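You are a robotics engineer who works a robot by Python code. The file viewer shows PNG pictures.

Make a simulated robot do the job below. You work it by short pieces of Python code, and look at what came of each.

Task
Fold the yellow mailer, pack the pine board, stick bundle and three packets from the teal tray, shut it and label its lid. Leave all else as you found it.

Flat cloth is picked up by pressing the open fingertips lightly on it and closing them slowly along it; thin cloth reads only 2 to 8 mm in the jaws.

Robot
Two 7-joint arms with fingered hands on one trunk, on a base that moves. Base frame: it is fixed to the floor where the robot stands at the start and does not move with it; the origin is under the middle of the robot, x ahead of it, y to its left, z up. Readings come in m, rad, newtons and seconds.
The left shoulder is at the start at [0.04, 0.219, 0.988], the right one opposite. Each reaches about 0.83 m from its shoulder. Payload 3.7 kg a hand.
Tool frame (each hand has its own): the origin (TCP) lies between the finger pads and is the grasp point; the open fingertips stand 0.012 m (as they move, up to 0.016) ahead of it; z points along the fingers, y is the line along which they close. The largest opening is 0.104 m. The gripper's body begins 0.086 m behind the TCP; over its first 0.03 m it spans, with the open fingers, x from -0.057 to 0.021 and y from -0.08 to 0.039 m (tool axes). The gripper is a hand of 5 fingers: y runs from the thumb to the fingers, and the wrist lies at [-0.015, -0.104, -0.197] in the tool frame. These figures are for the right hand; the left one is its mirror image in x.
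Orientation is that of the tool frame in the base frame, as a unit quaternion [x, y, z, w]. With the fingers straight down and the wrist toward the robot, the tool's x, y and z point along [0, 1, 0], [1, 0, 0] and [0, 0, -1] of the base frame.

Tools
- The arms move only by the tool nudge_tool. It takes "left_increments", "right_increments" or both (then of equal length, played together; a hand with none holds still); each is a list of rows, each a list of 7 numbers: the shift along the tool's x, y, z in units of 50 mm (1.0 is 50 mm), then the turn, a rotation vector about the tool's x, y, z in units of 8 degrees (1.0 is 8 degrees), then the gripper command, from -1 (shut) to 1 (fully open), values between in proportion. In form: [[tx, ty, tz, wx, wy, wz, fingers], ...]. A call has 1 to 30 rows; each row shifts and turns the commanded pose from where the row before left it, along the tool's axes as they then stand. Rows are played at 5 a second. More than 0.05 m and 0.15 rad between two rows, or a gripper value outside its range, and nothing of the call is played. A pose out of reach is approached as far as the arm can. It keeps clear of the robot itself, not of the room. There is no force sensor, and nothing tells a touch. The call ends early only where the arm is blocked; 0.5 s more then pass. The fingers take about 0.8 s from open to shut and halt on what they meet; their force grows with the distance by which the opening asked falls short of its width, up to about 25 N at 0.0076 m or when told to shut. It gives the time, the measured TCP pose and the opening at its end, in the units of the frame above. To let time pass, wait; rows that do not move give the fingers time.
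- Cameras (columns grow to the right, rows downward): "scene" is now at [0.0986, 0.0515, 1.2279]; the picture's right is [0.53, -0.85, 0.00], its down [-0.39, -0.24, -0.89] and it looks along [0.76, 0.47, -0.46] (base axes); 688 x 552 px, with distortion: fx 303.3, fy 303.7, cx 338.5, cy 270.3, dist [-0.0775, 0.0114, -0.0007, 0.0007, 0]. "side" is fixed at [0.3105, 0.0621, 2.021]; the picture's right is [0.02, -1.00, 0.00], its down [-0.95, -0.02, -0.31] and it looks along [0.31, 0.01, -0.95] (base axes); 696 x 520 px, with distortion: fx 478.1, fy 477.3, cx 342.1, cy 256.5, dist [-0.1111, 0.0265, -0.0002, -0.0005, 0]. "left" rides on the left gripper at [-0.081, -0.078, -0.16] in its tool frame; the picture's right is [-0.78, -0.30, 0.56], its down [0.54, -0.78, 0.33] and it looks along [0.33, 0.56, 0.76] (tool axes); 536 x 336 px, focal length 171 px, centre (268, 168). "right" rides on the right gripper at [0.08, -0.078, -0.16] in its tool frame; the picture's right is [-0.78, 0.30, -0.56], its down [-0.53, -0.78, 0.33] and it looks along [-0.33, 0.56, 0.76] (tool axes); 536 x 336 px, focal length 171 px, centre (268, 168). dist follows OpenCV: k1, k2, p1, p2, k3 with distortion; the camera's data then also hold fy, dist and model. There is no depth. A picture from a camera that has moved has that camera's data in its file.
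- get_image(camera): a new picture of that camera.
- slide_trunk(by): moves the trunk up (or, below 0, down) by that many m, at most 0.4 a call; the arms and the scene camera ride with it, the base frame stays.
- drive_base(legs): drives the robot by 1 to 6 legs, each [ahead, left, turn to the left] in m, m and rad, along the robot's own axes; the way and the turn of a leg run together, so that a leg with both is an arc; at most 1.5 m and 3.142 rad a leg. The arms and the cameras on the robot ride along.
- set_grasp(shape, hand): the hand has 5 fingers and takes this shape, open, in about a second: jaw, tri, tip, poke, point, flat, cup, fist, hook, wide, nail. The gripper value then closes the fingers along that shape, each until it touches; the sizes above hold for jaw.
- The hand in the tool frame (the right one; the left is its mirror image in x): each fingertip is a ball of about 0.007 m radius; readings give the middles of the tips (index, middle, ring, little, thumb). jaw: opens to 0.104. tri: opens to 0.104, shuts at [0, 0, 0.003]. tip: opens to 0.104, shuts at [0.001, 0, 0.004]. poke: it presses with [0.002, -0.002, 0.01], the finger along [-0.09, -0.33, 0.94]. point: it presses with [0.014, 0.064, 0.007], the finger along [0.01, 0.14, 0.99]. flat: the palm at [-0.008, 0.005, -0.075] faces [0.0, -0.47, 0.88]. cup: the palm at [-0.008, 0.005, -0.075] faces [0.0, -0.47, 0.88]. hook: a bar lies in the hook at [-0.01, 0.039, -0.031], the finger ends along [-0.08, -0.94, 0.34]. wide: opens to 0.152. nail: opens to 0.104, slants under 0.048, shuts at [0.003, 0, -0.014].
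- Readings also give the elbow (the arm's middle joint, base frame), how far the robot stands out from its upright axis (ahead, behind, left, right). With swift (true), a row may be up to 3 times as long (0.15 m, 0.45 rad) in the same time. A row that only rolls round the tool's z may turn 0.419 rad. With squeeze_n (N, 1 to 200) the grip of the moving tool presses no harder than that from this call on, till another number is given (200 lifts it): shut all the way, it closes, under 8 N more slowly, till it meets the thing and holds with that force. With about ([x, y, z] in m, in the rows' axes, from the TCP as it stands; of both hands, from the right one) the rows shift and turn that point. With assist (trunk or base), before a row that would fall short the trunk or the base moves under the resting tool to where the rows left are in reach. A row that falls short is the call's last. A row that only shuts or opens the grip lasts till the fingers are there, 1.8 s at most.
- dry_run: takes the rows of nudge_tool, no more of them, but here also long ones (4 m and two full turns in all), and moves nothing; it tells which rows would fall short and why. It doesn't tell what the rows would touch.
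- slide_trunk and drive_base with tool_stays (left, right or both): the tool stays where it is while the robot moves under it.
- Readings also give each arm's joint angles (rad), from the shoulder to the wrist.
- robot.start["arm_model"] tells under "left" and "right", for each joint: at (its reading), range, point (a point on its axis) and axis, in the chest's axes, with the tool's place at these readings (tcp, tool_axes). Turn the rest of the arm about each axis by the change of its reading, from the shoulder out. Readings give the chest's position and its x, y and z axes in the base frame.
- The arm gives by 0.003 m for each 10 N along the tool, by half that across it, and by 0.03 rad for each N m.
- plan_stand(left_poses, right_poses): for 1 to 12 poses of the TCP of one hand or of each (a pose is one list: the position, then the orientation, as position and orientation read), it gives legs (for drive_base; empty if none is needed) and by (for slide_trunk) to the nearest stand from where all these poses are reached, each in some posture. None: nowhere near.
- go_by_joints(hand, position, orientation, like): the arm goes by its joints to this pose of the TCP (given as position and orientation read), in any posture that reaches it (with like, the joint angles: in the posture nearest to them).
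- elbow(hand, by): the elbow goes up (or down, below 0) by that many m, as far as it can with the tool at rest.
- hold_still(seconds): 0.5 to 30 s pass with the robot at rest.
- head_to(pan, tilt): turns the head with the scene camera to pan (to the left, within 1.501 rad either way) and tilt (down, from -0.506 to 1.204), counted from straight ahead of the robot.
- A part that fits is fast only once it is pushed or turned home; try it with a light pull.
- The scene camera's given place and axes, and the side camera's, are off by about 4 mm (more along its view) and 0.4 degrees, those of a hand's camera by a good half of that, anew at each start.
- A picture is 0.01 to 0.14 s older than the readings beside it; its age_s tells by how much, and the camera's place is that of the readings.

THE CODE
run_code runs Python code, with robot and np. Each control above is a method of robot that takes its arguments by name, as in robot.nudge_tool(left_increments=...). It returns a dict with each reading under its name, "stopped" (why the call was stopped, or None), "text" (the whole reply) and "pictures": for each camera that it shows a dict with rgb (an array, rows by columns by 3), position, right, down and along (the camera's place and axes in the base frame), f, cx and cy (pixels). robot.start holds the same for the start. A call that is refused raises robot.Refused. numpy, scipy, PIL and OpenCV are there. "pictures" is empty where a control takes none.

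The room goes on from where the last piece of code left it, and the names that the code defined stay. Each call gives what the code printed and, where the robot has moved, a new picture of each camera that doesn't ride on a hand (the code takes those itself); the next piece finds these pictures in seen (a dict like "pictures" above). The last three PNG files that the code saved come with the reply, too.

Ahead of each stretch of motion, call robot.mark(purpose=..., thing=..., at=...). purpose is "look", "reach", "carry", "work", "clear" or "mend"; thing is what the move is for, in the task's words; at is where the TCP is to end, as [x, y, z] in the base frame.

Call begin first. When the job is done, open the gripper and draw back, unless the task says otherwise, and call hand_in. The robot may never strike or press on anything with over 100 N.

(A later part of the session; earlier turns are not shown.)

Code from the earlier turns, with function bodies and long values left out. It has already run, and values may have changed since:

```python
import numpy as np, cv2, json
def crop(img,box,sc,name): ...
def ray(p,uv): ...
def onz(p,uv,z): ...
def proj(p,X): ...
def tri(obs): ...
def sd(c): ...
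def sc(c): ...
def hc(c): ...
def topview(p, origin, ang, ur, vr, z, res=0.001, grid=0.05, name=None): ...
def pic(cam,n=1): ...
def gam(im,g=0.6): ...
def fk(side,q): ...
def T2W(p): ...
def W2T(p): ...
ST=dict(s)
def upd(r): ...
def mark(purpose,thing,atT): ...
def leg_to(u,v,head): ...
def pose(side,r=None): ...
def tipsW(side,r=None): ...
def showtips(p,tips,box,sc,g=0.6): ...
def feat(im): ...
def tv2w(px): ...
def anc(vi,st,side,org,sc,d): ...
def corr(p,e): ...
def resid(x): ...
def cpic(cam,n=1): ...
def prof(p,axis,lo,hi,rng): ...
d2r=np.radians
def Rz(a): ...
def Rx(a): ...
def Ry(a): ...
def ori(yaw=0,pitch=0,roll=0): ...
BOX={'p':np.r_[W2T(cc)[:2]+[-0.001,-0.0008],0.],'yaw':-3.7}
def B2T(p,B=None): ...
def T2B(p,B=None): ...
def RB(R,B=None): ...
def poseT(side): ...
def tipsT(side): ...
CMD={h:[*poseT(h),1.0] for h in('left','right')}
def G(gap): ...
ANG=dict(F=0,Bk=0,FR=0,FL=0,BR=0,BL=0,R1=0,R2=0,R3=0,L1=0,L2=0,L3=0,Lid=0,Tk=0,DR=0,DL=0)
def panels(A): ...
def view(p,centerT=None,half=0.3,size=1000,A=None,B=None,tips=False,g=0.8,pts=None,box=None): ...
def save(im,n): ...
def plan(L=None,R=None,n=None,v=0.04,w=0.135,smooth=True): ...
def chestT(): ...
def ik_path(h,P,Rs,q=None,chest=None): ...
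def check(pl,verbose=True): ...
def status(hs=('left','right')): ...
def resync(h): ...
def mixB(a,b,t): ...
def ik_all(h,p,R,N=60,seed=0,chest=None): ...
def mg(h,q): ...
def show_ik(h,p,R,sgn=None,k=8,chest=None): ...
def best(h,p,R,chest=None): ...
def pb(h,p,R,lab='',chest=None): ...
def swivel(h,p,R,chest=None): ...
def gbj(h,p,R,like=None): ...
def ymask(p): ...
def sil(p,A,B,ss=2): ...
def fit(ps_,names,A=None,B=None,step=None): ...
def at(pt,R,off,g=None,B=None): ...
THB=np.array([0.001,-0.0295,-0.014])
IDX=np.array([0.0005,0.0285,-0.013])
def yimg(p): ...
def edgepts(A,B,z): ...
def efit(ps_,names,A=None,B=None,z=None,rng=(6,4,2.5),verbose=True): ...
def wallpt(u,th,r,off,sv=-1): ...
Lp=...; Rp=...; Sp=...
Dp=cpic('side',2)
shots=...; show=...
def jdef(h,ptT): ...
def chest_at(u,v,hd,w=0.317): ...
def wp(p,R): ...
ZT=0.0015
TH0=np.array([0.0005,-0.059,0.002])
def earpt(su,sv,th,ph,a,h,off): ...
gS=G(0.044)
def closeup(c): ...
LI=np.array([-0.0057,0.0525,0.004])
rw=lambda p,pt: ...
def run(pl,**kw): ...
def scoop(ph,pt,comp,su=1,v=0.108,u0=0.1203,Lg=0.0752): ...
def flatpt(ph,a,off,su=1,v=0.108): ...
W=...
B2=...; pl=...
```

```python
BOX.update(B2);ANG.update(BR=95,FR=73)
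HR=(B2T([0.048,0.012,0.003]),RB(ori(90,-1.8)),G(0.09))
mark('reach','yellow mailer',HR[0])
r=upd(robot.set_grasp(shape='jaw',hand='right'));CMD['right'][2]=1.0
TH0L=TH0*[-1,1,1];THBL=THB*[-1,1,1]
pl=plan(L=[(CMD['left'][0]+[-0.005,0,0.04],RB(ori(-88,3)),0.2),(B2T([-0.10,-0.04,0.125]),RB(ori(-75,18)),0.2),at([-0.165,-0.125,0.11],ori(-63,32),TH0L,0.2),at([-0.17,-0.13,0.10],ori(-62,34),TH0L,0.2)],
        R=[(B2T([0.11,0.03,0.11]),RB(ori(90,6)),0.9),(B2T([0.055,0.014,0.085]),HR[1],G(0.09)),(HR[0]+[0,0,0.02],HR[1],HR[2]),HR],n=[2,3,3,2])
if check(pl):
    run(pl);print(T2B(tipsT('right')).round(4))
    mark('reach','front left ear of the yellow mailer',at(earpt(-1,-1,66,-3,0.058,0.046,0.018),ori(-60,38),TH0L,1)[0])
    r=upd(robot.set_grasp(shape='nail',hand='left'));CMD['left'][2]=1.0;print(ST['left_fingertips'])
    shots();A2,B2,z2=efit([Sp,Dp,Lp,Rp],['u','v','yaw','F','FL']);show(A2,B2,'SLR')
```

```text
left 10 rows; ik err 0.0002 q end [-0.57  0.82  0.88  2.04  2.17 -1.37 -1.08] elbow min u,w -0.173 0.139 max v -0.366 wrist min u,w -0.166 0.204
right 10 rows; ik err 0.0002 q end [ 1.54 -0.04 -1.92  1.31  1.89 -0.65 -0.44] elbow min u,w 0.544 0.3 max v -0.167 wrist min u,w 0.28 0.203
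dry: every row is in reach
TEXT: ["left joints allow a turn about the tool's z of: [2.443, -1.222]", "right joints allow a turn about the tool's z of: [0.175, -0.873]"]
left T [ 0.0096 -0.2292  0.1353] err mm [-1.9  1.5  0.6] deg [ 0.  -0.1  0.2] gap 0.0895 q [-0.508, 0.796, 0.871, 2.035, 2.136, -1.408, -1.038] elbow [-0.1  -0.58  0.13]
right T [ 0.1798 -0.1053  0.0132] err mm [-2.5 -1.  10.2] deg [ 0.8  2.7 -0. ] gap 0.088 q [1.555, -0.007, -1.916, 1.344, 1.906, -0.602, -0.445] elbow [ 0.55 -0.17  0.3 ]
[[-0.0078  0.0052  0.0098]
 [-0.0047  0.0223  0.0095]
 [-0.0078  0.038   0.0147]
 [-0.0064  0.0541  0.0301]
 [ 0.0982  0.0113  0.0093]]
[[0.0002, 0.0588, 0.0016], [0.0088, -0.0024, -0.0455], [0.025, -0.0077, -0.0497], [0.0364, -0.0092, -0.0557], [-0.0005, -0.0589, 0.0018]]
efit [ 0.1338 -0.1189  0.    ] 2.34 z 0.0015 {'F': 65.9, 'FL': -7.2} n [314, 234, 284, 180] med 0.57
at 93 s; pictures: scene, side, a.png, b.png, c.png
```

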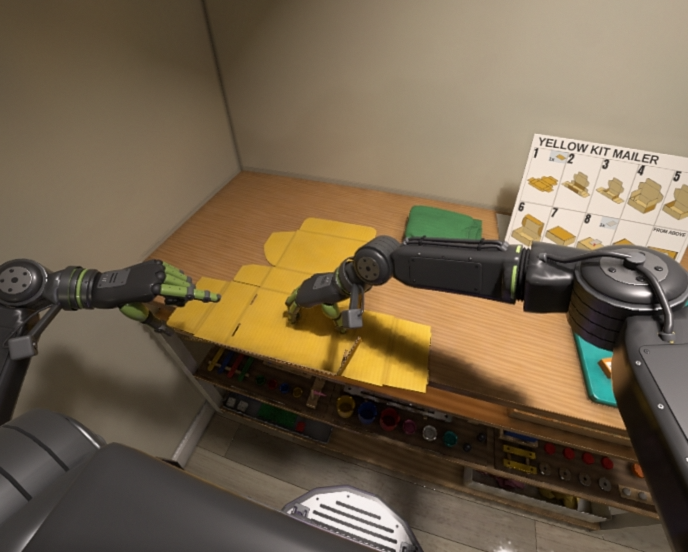

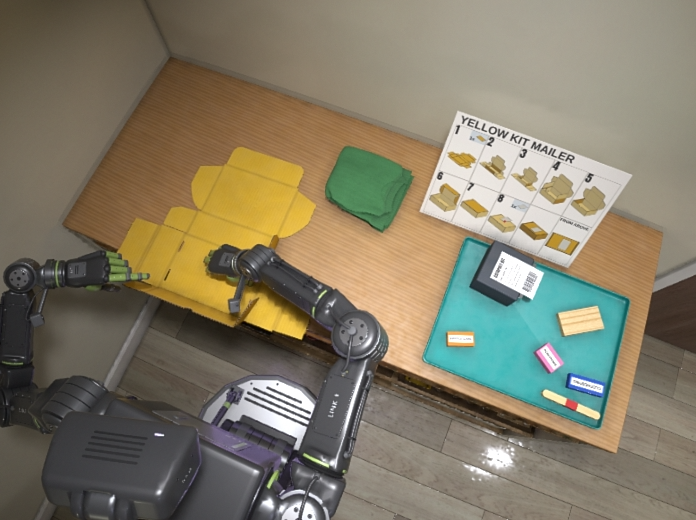

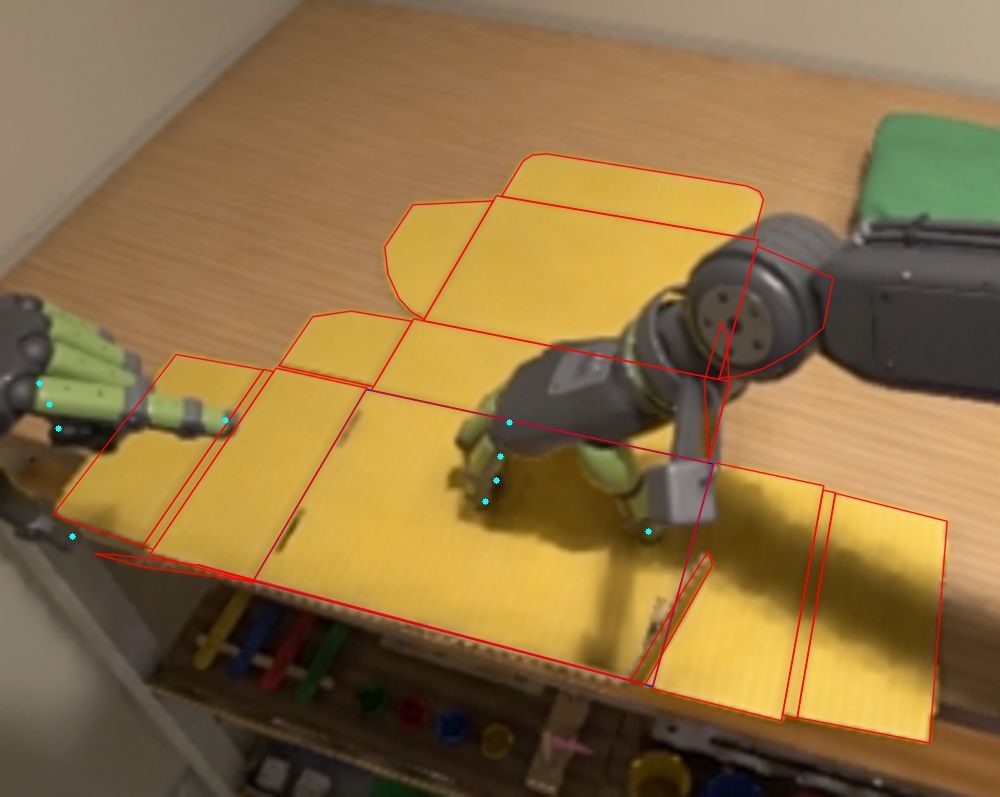

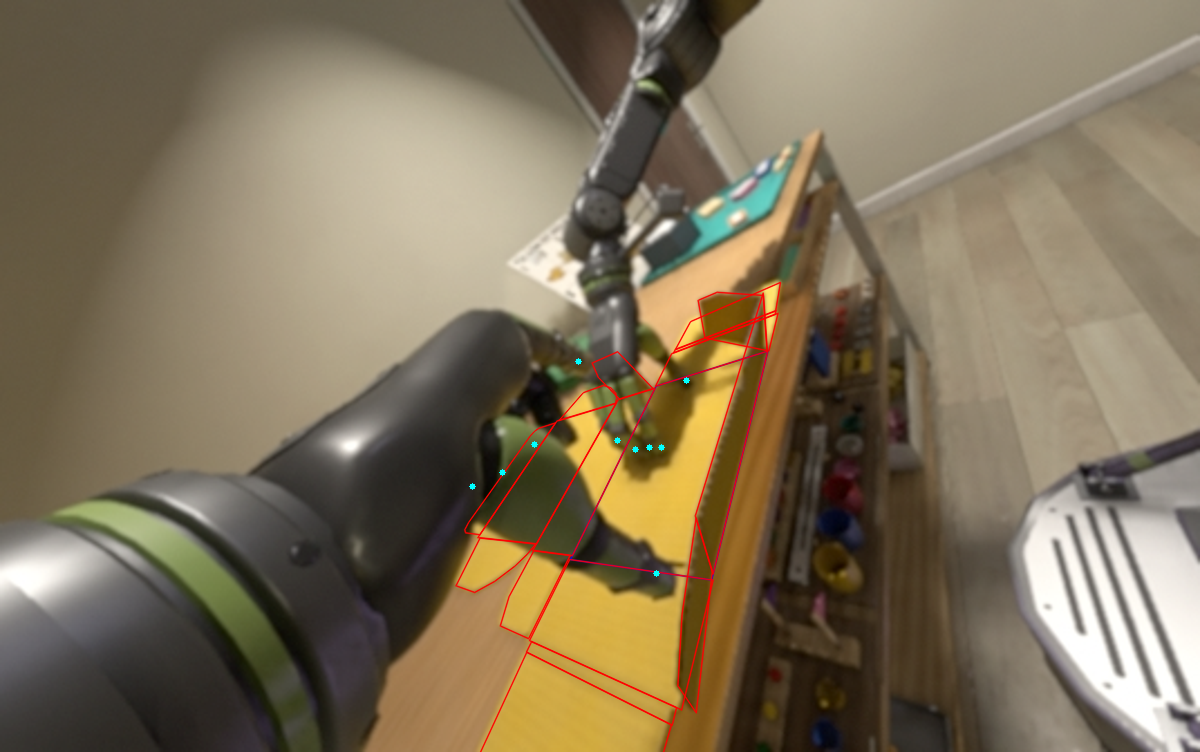

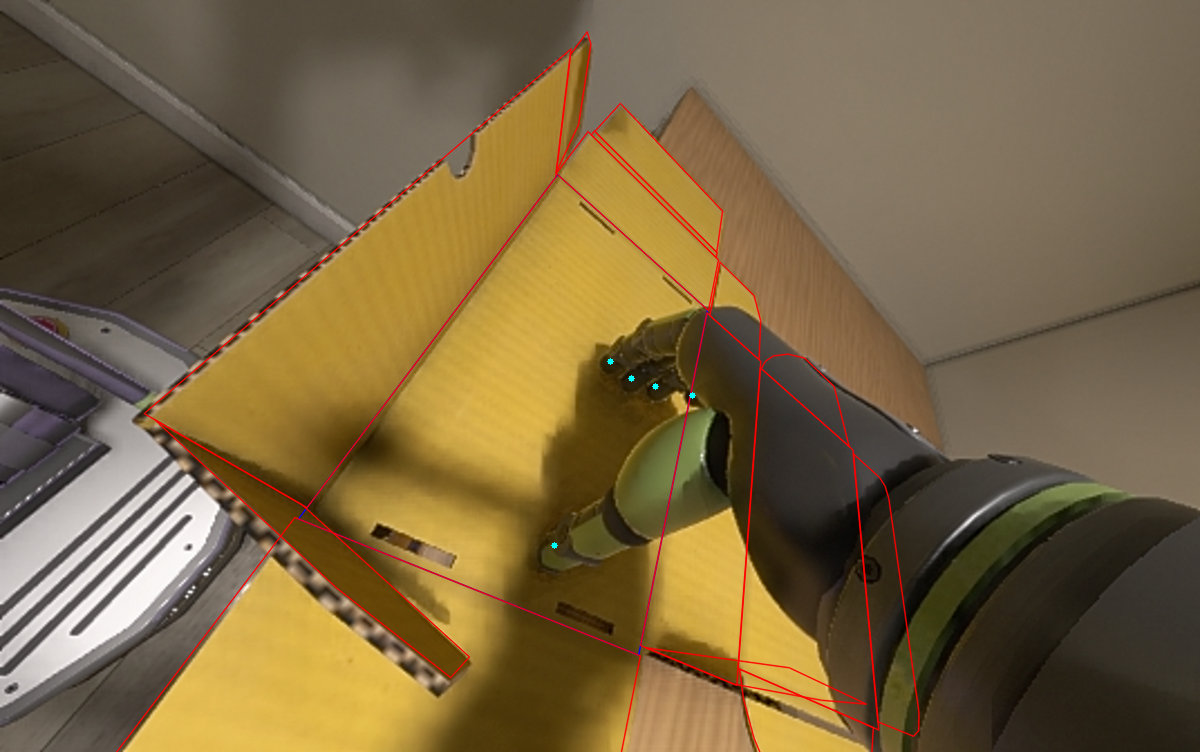

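```python
BOX.update(B2);ANG.update(F=66,FL=-6)
Rq=ori(-60,38)
W=[at(earpt(-1,-1,66,-6,0.058,0.075,0.022),ori(-61,36),TH0L,1),at(earpt(-1,-1,66,-6,0.058,0.046,0.017),Rq,TH0L,1)]
W+=[at(earpt(-1,-1,th,ph,0.055,0.045,0.011),Rq,TH0L,1) for ph,th in ((15,70),(45,75),(70,76),(95,73))]
W+=[at(earpt(-1,-1,th,ph,0.055,0.045,0.0105),ori(-y,36),TH0L,1) for ph,th,y in((122,69,60),(152,60,60),(178,53,60))]
pl=plan(L=W,n=[1,2,2,2,1,1,1,2,2])
mark('work','front left ear of the yellow mailer',pl['left']['P'][-1])
if check(pl):
    run(pl);shots();print(T2B(tipsT('left'))[4].round(4))
    A2,B2,z2=efit([Sp,Dp,Lp,Rp],['u','v','yaw','F'],A=dict(ANG,F=48,FL=170),rng=(8,5,3));show(A2,B2,'SLR')
```

```text
left 14 rows; ik err 0.0002 q end [-0.42  0.71  0.48  2.18  1.88 -1.1  -1.01] elbow min u,w -0.1 0.098 max v -0.514 wrist min u,w -0.181 0.163
dry: every row is in reach
TEXT: ["left joints allow a turn about the tool's z of: [2.967, -0.873]"]
left T [ 0.1107 -0.1931  0.0848] err mm [-0.5 -0.5  3.6] deg [0.1 0.2 0.3] gap 0.0956 q [-0.424, 0.716, 0.489, 2.199, 1.874, -1.093, -0.981] elbow [-0.08 -0.57  0.1 ]
[-0.0643 -0.0947  0.0512]
efit [ 0.1329 -0.1184  0.    ] 2.27 z 0.0015 {'F': 51.5} n [221, 221, 225, 240] med 0.83
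at 97 s; pictures: scene, side, a.png, b.png, c.png
```

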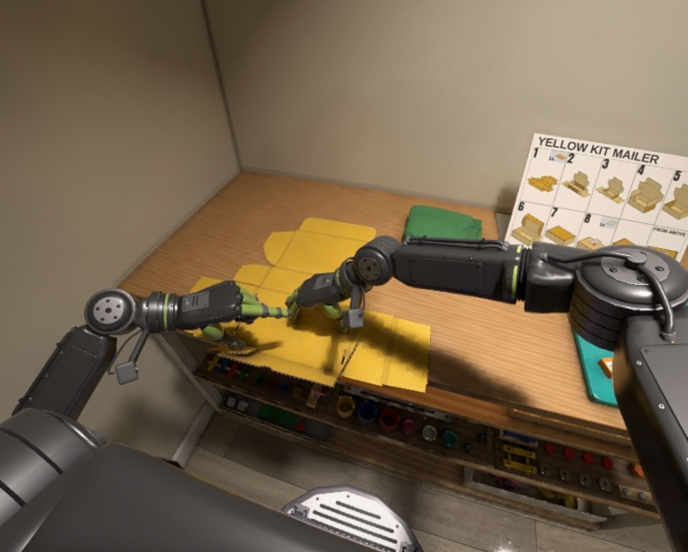

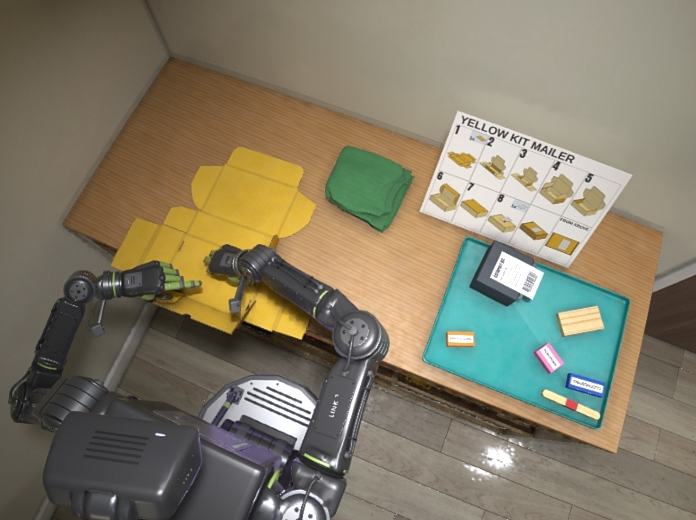

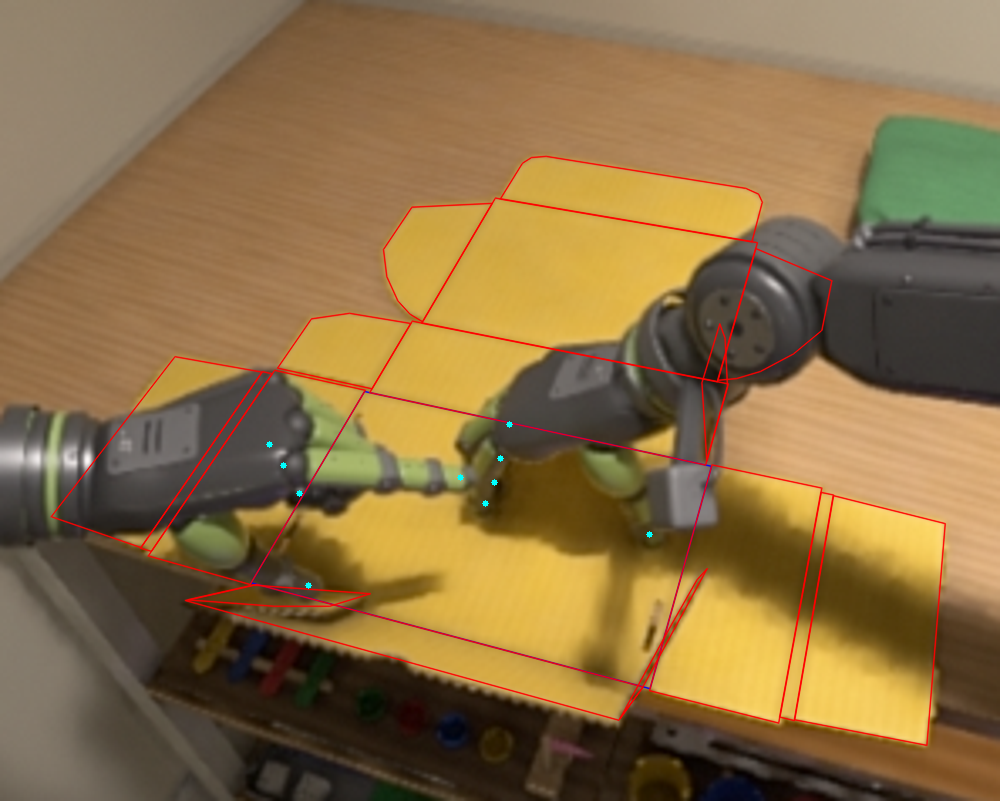

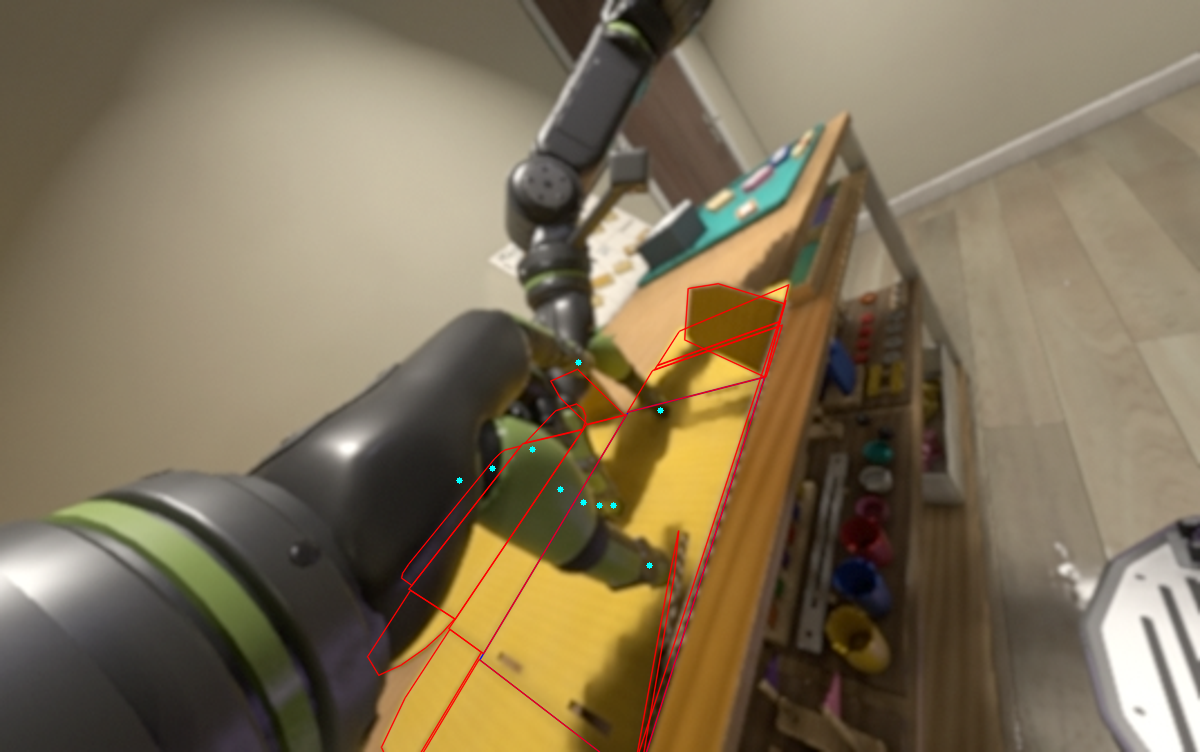

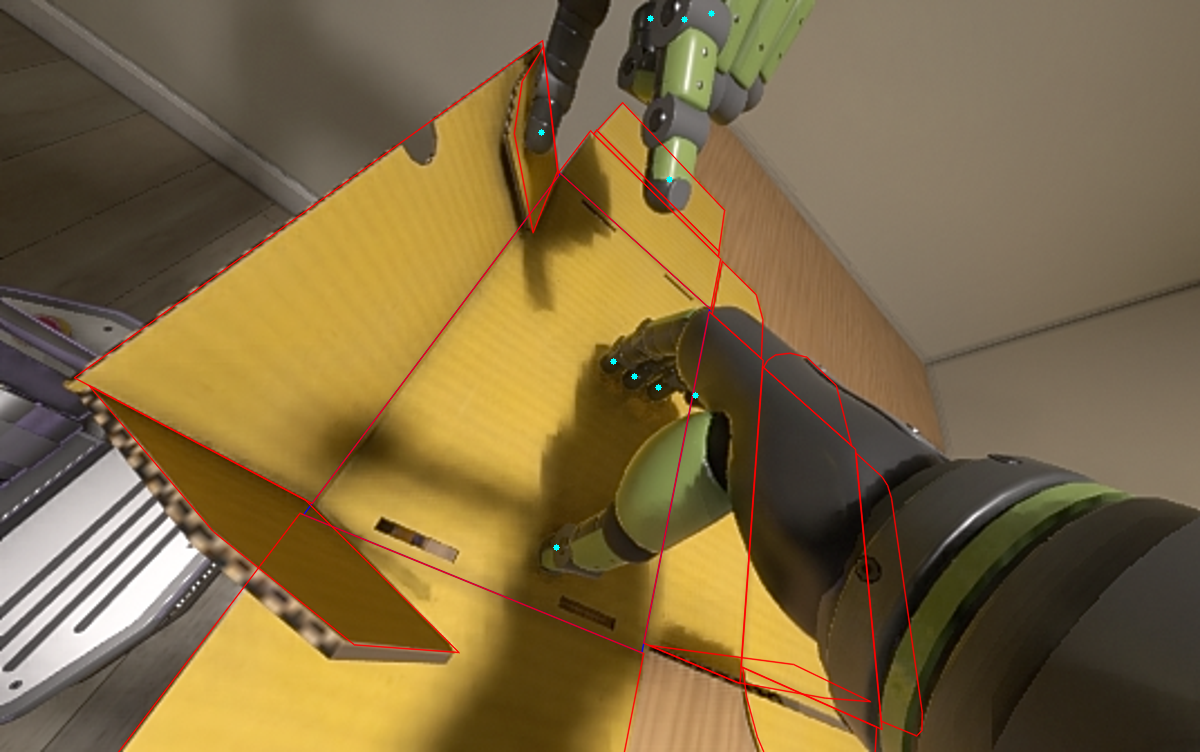

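```python
BOX.update({'p':np.array([0.1338,-0.1187,0.]),'yaw':2.3});ANG.update(F=65,FL=96)
RsL=ori(-90,2.5)
W=[at(earpt(-1,-1,62,150,0.055,0.06,0.0105),ori(-60,36),TH0L,1),at([-0.12,-0.06,0.105],ori(-65,33),TH0L,1),at([-0.19,0.04,0.10],ori(-80,16),THBL,0.2),at([-0.210,0.106,0.04],ori(-89,5),THBL,gS),at([-0.211,0.108,0.018],RsL,THBL,gS)]
pl=plan(L=W,n=[2,2,3,3,1])
mark('reach','back left ear of the yellow mailer',pl['left']['P'][-1])
if check(pl):
    run(pl);shots(3);print(T2B(tipsT('left')).round(4),ST['left_fingertips'],ST['stands out'])
    A2,B2,z2=efit([Sp,Dp,Lp,Rp],['u','v','yaw','F','FL']);show(A2,B2,'SLR');efit([Lp],['u','v','yaw'],A=A2,B=B2)
```

```text
left 12 rows; ik err 0.0002 q end [ 0.96  0.78 -0.56  0.77  1.57 -1.73 -1.71] elbow min u,w -0.147 0.097 max v -0.287 wrist min u,w -0.182 0.179
dry: every row is in reach
TEXT: ["left joints allow a turn about the tool's z of: [0.349, -4.538]"]
left T [-0.0553 -0.0175  0.0038] err mm [-4.  -0.4 -1.5] deg [-0.3 -0.1  0.1] gap 0.043 q [0.949, 0.77, -0.515, 0.768, 1.538, -1.752, -1.703] elbow [-0.08 -0.28  0.2 ]
[[-0.1564  0.1076  0.0174]
 [-0.1917  0.1186  0.0504]
 [-0.1943  0.1339  0.0579]
 [-0.1957  0.1451  0.0653]
 [-0.2156  0.1087  0.0178]] [[-0.0013, 0.0291, -0.0123], [0.0096, -0.0047, -0.0469], [0.0249, -0.0069, -0.0546], [0.0361, -0.0079, -0.0621], [-0.0001, -0.03, -0.0154]] [0.573, 0.349, 0.578, 0.278]
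efit [ 0.1332 -0.1188  0.    ] 2.1 z 0.0015 {'F': 66.3, 'FL': 101.7} n [297, 228, 158, 166] med 0.58
efit [ 0.1328 -0.1177  0.    ] 2.15 z 0.0015 {} n [157] med 0.66
at 101 s; pictures: scene, side, a.png, b.png, c.png
```

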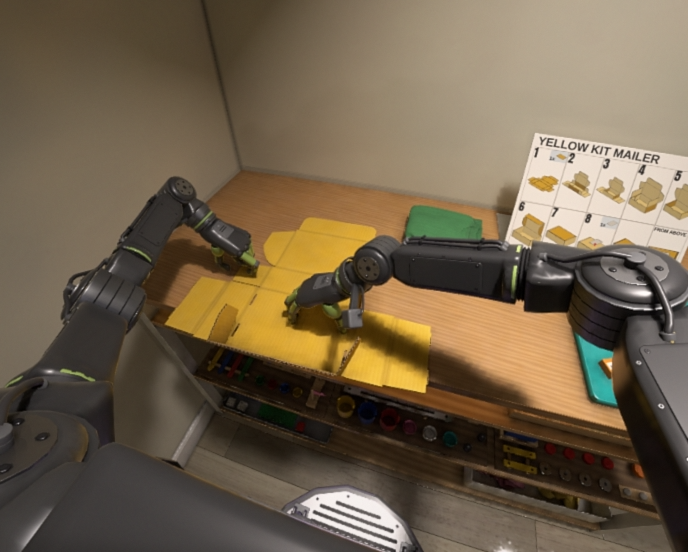

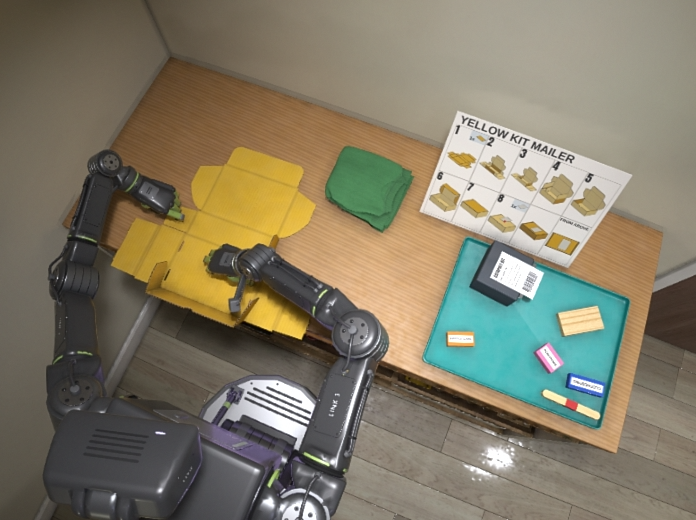

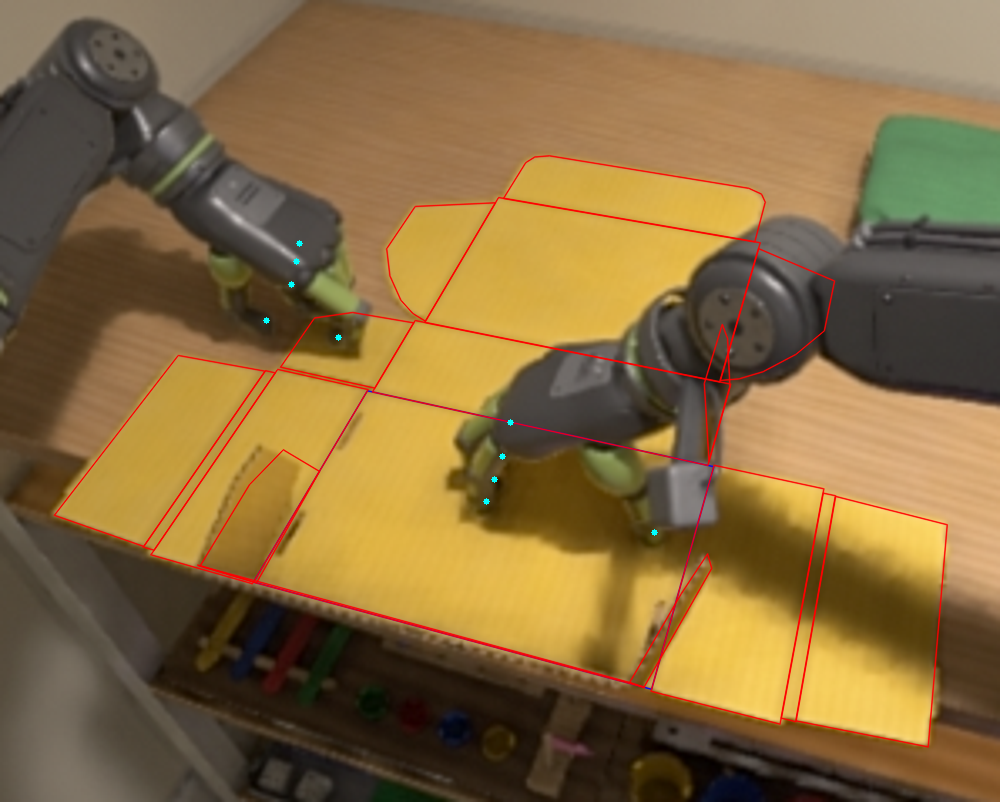

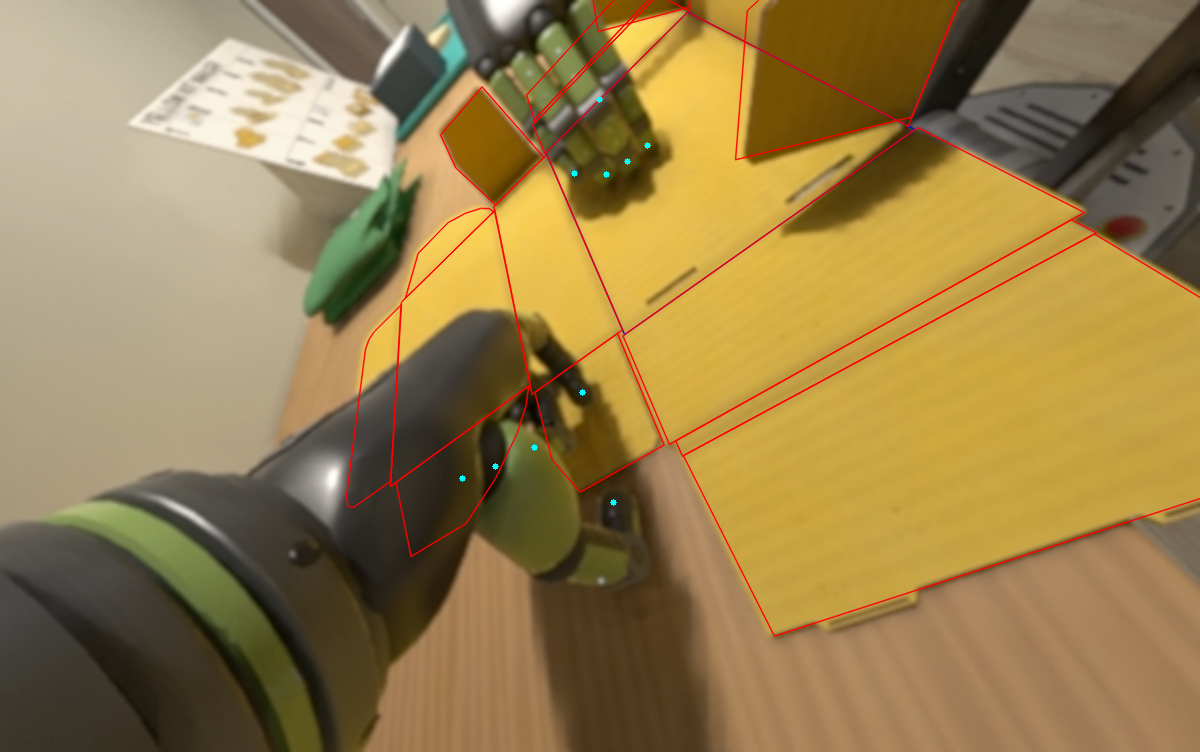

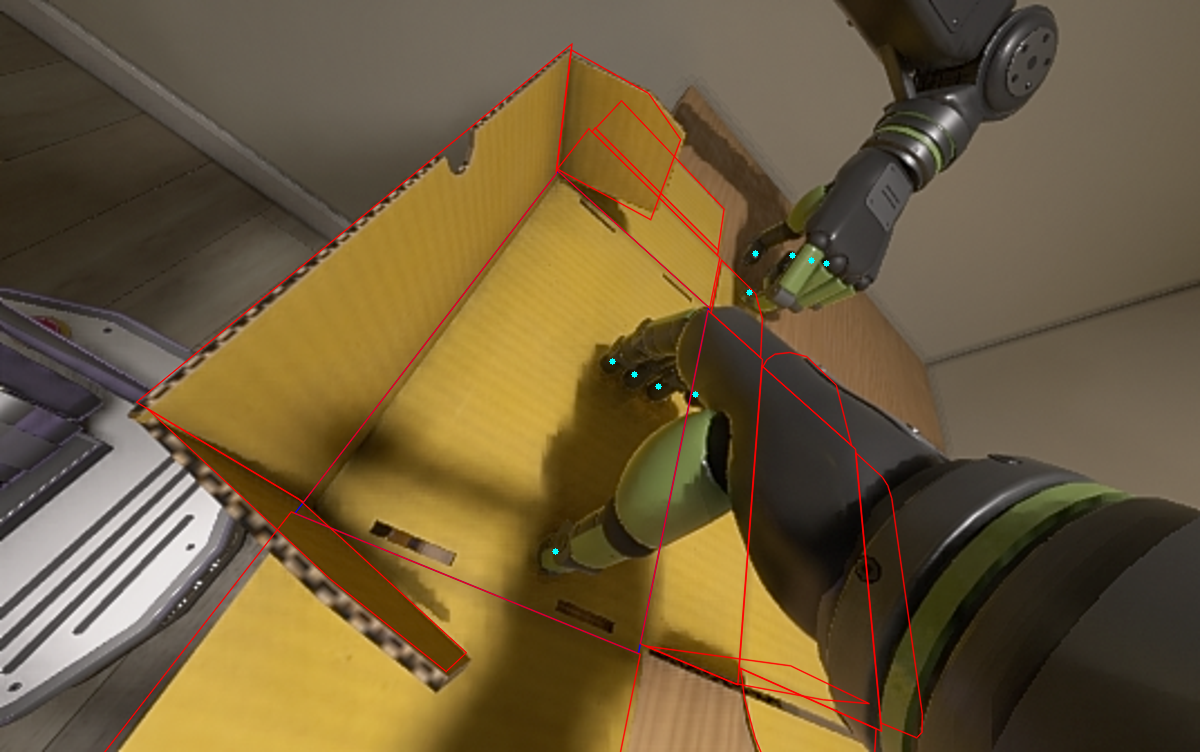

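```python
import inspect
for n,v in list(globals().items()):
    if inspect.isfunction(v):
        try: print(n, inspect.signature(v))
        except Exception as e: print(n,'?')
print(BOX, ANG)
print(THB,THBL,TH0,TH0L,IDX,LI,gS)
status()
```

```text
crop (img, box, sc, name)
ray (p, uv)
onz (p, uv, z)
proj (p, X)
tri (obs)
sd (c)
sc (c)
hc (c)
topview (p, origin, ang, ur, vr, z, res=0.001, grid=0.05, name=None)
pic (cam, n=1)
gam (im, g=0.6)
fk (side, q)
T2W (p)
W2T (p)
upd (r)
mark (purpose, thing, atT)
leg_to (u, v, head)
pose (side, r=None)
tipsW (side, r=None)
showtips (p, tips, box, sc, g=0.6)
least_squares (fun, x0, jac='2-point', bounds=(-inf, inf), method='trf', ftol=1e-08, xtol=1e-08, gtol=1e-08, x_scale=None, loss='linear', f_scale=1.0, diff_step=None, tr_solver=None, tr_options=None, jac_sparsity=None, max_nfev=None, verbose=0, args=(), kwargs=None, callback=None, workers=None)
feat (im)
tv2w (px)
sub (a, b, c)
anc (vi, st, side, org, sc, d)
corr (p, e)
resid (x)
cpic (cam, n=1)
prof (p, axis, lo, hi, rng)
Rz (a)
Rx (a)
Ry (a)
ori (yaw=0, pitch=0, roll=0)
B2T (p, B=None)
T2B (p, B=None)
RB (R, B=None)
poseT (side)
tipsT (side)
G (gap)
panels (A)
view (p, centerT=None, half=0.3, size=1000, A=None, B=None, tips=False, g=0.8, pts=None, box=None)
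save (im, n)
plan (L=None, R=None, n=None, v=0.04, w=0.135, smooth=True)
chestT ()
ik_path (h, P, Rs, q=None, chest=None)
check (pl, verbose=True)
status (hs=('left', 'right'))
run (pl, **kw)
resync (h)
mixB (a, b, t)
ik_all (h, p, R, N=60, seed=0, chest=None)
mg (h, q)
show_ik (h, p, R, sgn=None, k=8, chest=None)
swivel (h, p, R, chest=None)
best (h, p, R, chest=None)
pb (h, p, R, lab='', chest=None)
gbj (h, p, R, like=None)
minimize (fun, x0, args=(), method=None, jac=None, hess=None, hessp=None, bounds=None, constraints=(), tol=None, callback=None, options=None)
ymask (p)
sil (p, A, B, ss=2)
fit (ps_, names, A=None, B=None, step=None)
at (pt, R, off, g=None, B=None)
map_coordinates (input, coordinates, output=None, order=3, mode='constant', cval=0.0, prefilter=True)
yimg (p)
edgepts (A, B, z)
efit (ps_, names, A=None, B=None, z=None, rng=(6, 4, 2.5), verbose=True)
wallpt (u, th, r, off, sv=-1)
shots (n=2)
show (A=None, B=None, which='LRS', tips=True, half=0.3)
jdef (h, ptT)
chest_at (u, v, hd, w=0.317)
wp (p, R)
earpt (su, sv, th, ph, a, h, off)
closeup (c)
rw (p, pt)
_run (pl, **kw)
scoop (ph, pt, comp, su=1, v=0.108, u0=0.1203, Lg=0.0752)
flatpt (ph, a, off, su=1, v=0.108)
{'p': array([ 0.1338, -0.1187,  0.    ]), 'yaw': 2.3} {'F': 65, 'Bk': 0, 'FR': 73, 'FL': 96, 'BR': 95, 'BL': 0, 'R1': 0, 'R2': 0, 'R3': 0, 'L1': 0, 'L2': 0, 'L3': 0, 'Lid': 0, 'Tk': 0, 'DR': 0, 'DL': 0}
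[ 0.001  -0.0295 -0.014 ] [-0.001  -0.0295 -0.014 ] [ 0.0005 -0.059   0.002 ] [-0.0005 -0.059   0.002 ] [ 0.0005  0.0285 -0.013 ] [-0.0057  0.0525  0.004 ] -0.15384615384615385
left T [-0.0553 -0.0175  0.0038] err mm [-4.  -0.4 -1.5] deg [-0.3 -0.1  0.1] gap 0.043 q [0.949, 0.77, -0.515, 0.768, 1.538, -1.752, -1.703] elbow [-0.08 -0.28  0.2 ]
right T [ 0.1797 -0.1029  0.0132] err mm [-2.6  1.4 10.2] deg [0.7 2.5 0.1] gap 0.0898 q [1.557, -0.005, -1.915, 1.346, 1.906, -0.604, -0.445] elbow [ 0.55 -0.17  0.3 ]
at 101 s; pictures: none, as the robot has not moved
```

```python
shots()
show(ANG,BOX,'SLD')
print(CMD['left'][0], poseT('left')[0], T2B(CMD['left'][0]))
print([np.round(T2B(t),4) for t in tipsT('left')])
print(scoop(5,6,.006,-1),scoop(72,39,.007,-1),flatpt(95,0.063,0.009,-1))
```

```text
[-0.05134602 -0.01704835  0.0053001 ] [-0.05532386 -0.01745276  0.0038    ] [-0.18091741  0.109       0.0053001 ]
[array([-0.1564,  0.1076,  0.0174]), array([-0.1917,  0.1186,  0.0504]), array([-0.1943,  0.1339,  0.0579]), array([-0.1957,  0.1451,  0.0653]), array([-0.2156,  0.1087,  0.0178])]
[-0.19447202  0.108       0.01335402] [-0.14948168  0.108       0.06823279] [-0.12377494  0.108       0.06504467]
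at 101 s; pictures: a.png, b.png, c.png
```

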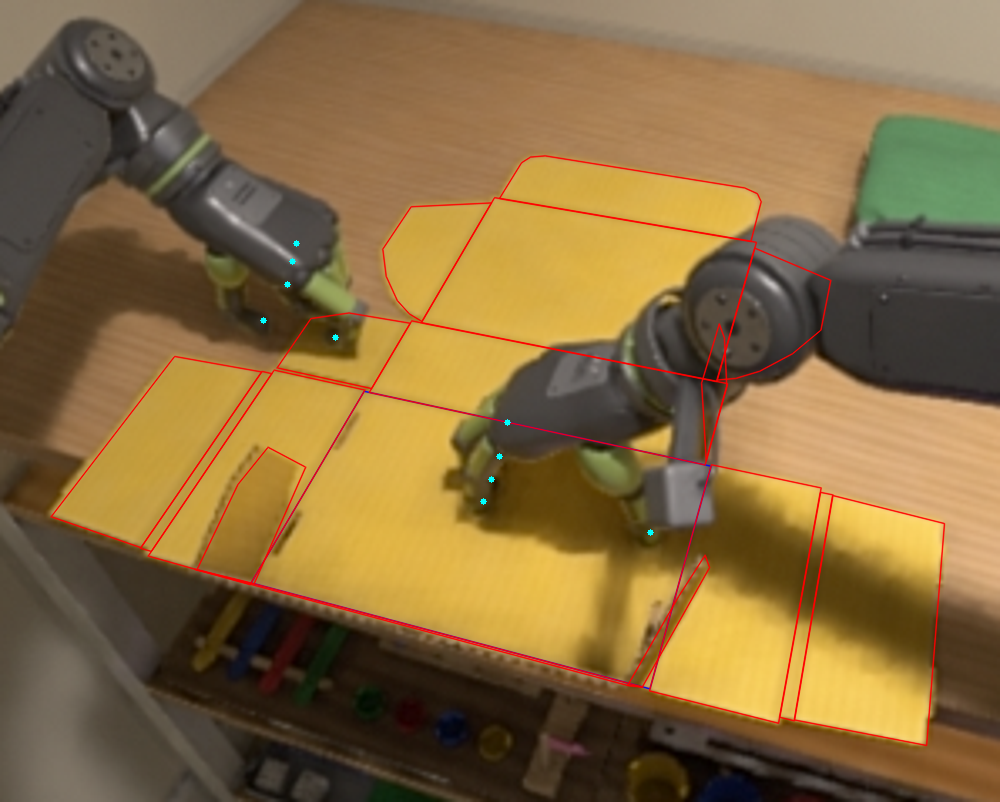

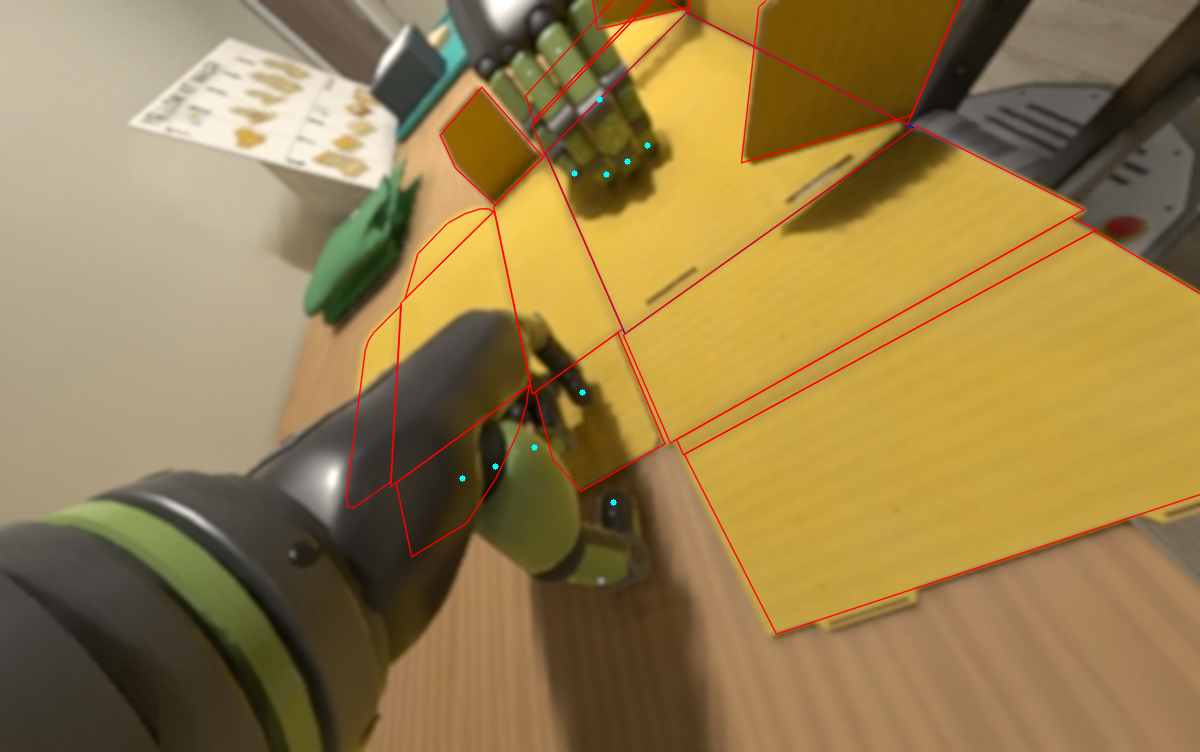

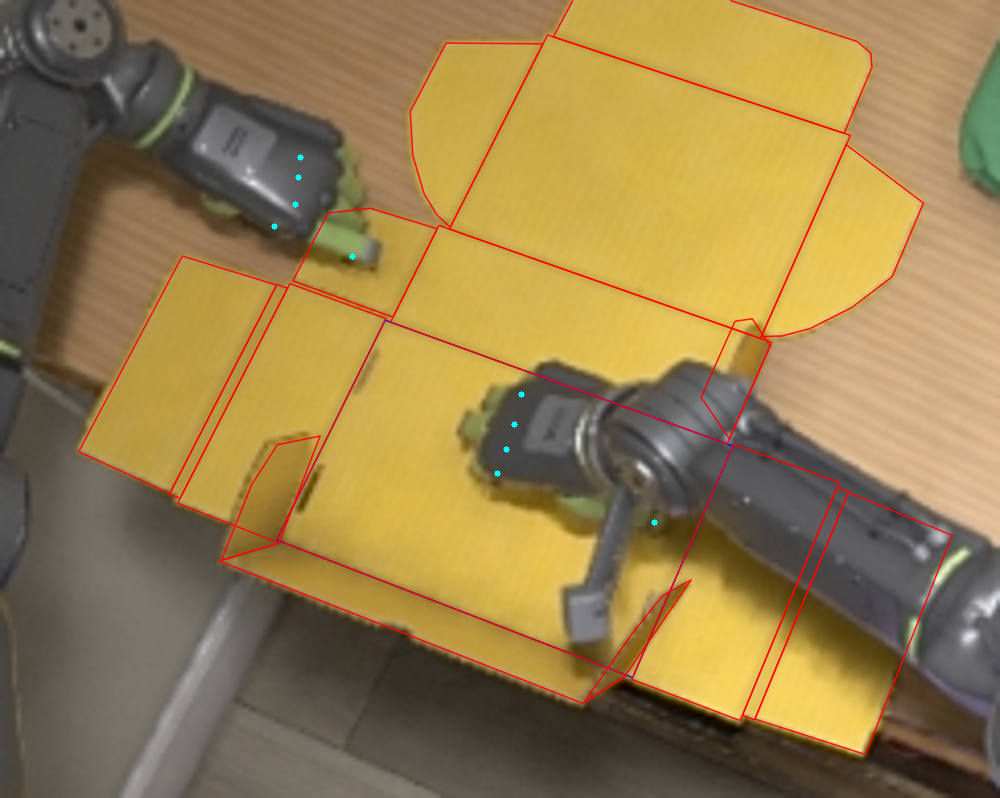

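```python
mark('work','back left ear of the yellow mailer',B2T([-0.165,0.108,0.0]))
L=[at([-0.209,0.108,0.004],RsL,THBL,gS),at([-0.201,0.108,0.004],RsL,THBL,gS),at([-0.1945,0.108,0.004],RsL,THBL,gS)]
pl=plan(L=L,n=[2,2,2]); check(pl); run(pl)
print([np.round(T2B(t),4) for t in tipsT('left')])
Lp=cpic('left',2)
save(view(Lp,B2T([-0.19,0.108,0.0]),half=0.07,A=ANG,B=BOX,tips=True),'a.png')
```

```text
left 6 rows; ik err 0.0002 q end [ 0.9   0.75 -0.5   0.83  1.54 -1.71 -1.67] elbow min u,w -0.077 0.183 max v -0.286 wrist min u,w -0.165 0.184
dry: every row is in reach
TEXT: ["left joints allow a turn about the tool's z of: [0.524, -2.967]"]
left T [-0.0402 -0.0165 -0.0042] err mm [-5.3 -0.1  4.5] deg [ 0.1 -0.2  0.4] gap 0.0429 q [0.904, 0.759, -0.501, 0.831, 1.543, -1.719, -1.663] elbow [-0.08 -0.29  0.18]
[array([-0.1418,  0.1084,  0.0117]), array([-0.1767,  0.1186,  0.0424]), array([-0.1794,  0.1338,  0.0501]), array([-0.1808,  0.145 ,  0.0575]), array([-0.2004,  0.1087,  0.0098])]
at 103 s; pictures: scene, side, a.png
```

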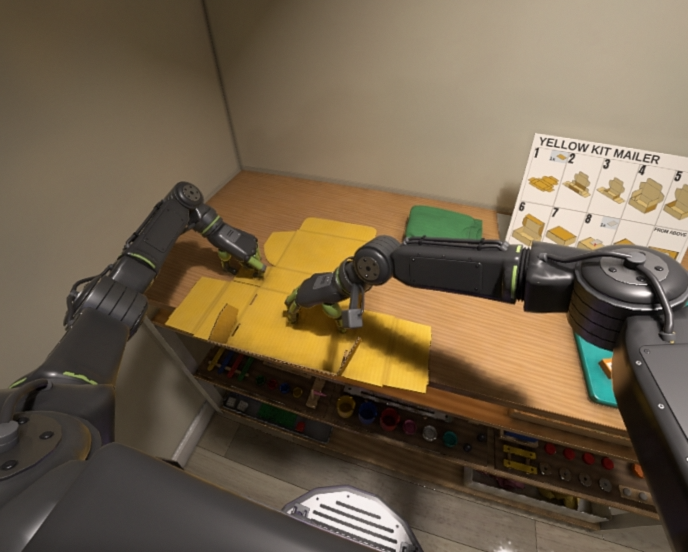

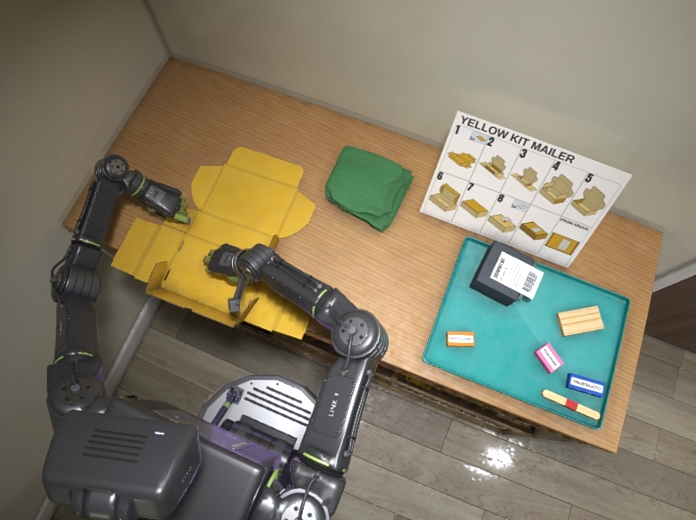

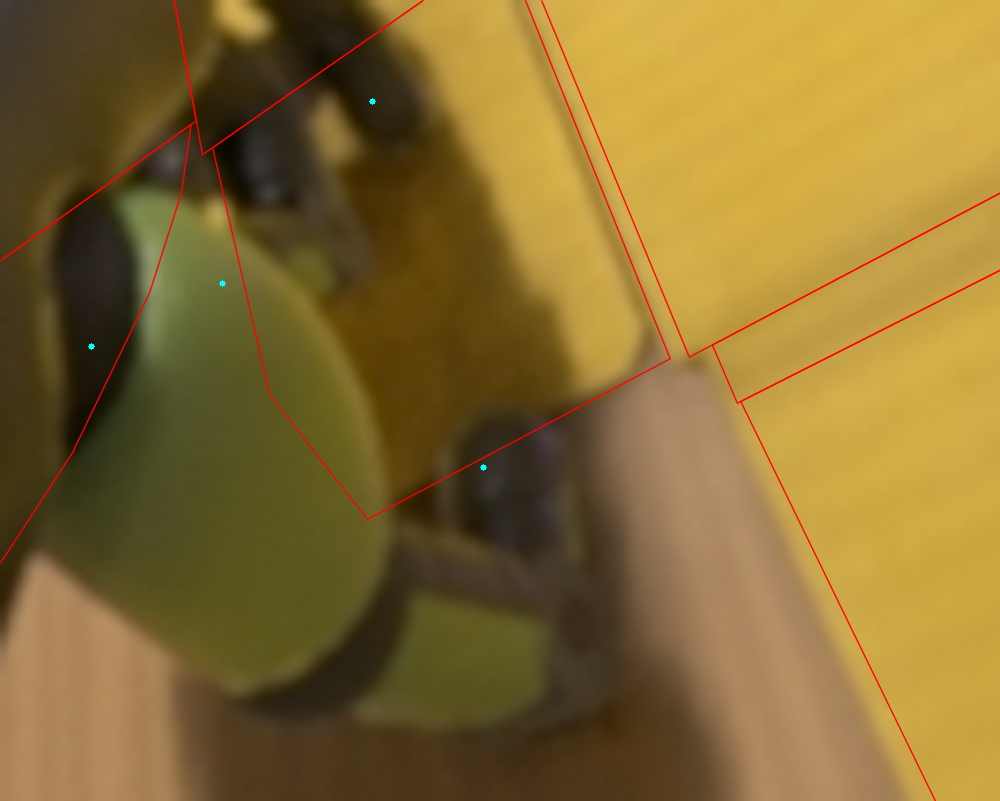

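```python
L=[at([-0.190,0.108,0.004],ori(-90,5),THBL,gS)]
pl=plan(L=L,n=[2]); run(pl)
print([np.round(T2B(t),4) for t in tipsT('left')])
Lp=cpic('left',2)
save(view(Lp,B2T([-0.19,0.108,0.0]),half=0.07,A=ANG,B=BOX,tips=True),'a.png')
```

```text
TEXT: ["left joints allow a turn about the tool's z of: [0.524, -4.538]"]
left T [-0.0379 -0.0178 -0.0039] err mm [-8.  -1.6  3.5] deg [0.  0.4 0.8] gap 0.0486 q [0.901, 0.756, -0.487, 0.82, 1.562, -1.724, -1.665] elbow [-0.08 -0.29  0.19]
[array([-0.1378,  0.1066,  0.0112]), array([-0.1751,  0.1165,  0.0439]), array([-0.1791,  0.1324,  0.0521]), array([-0.1809,  0.1436,  0.0574]), array([-0.2008,  0.1068,  0.0075])]
at 103 s; pictures: scene, side, a.png
```

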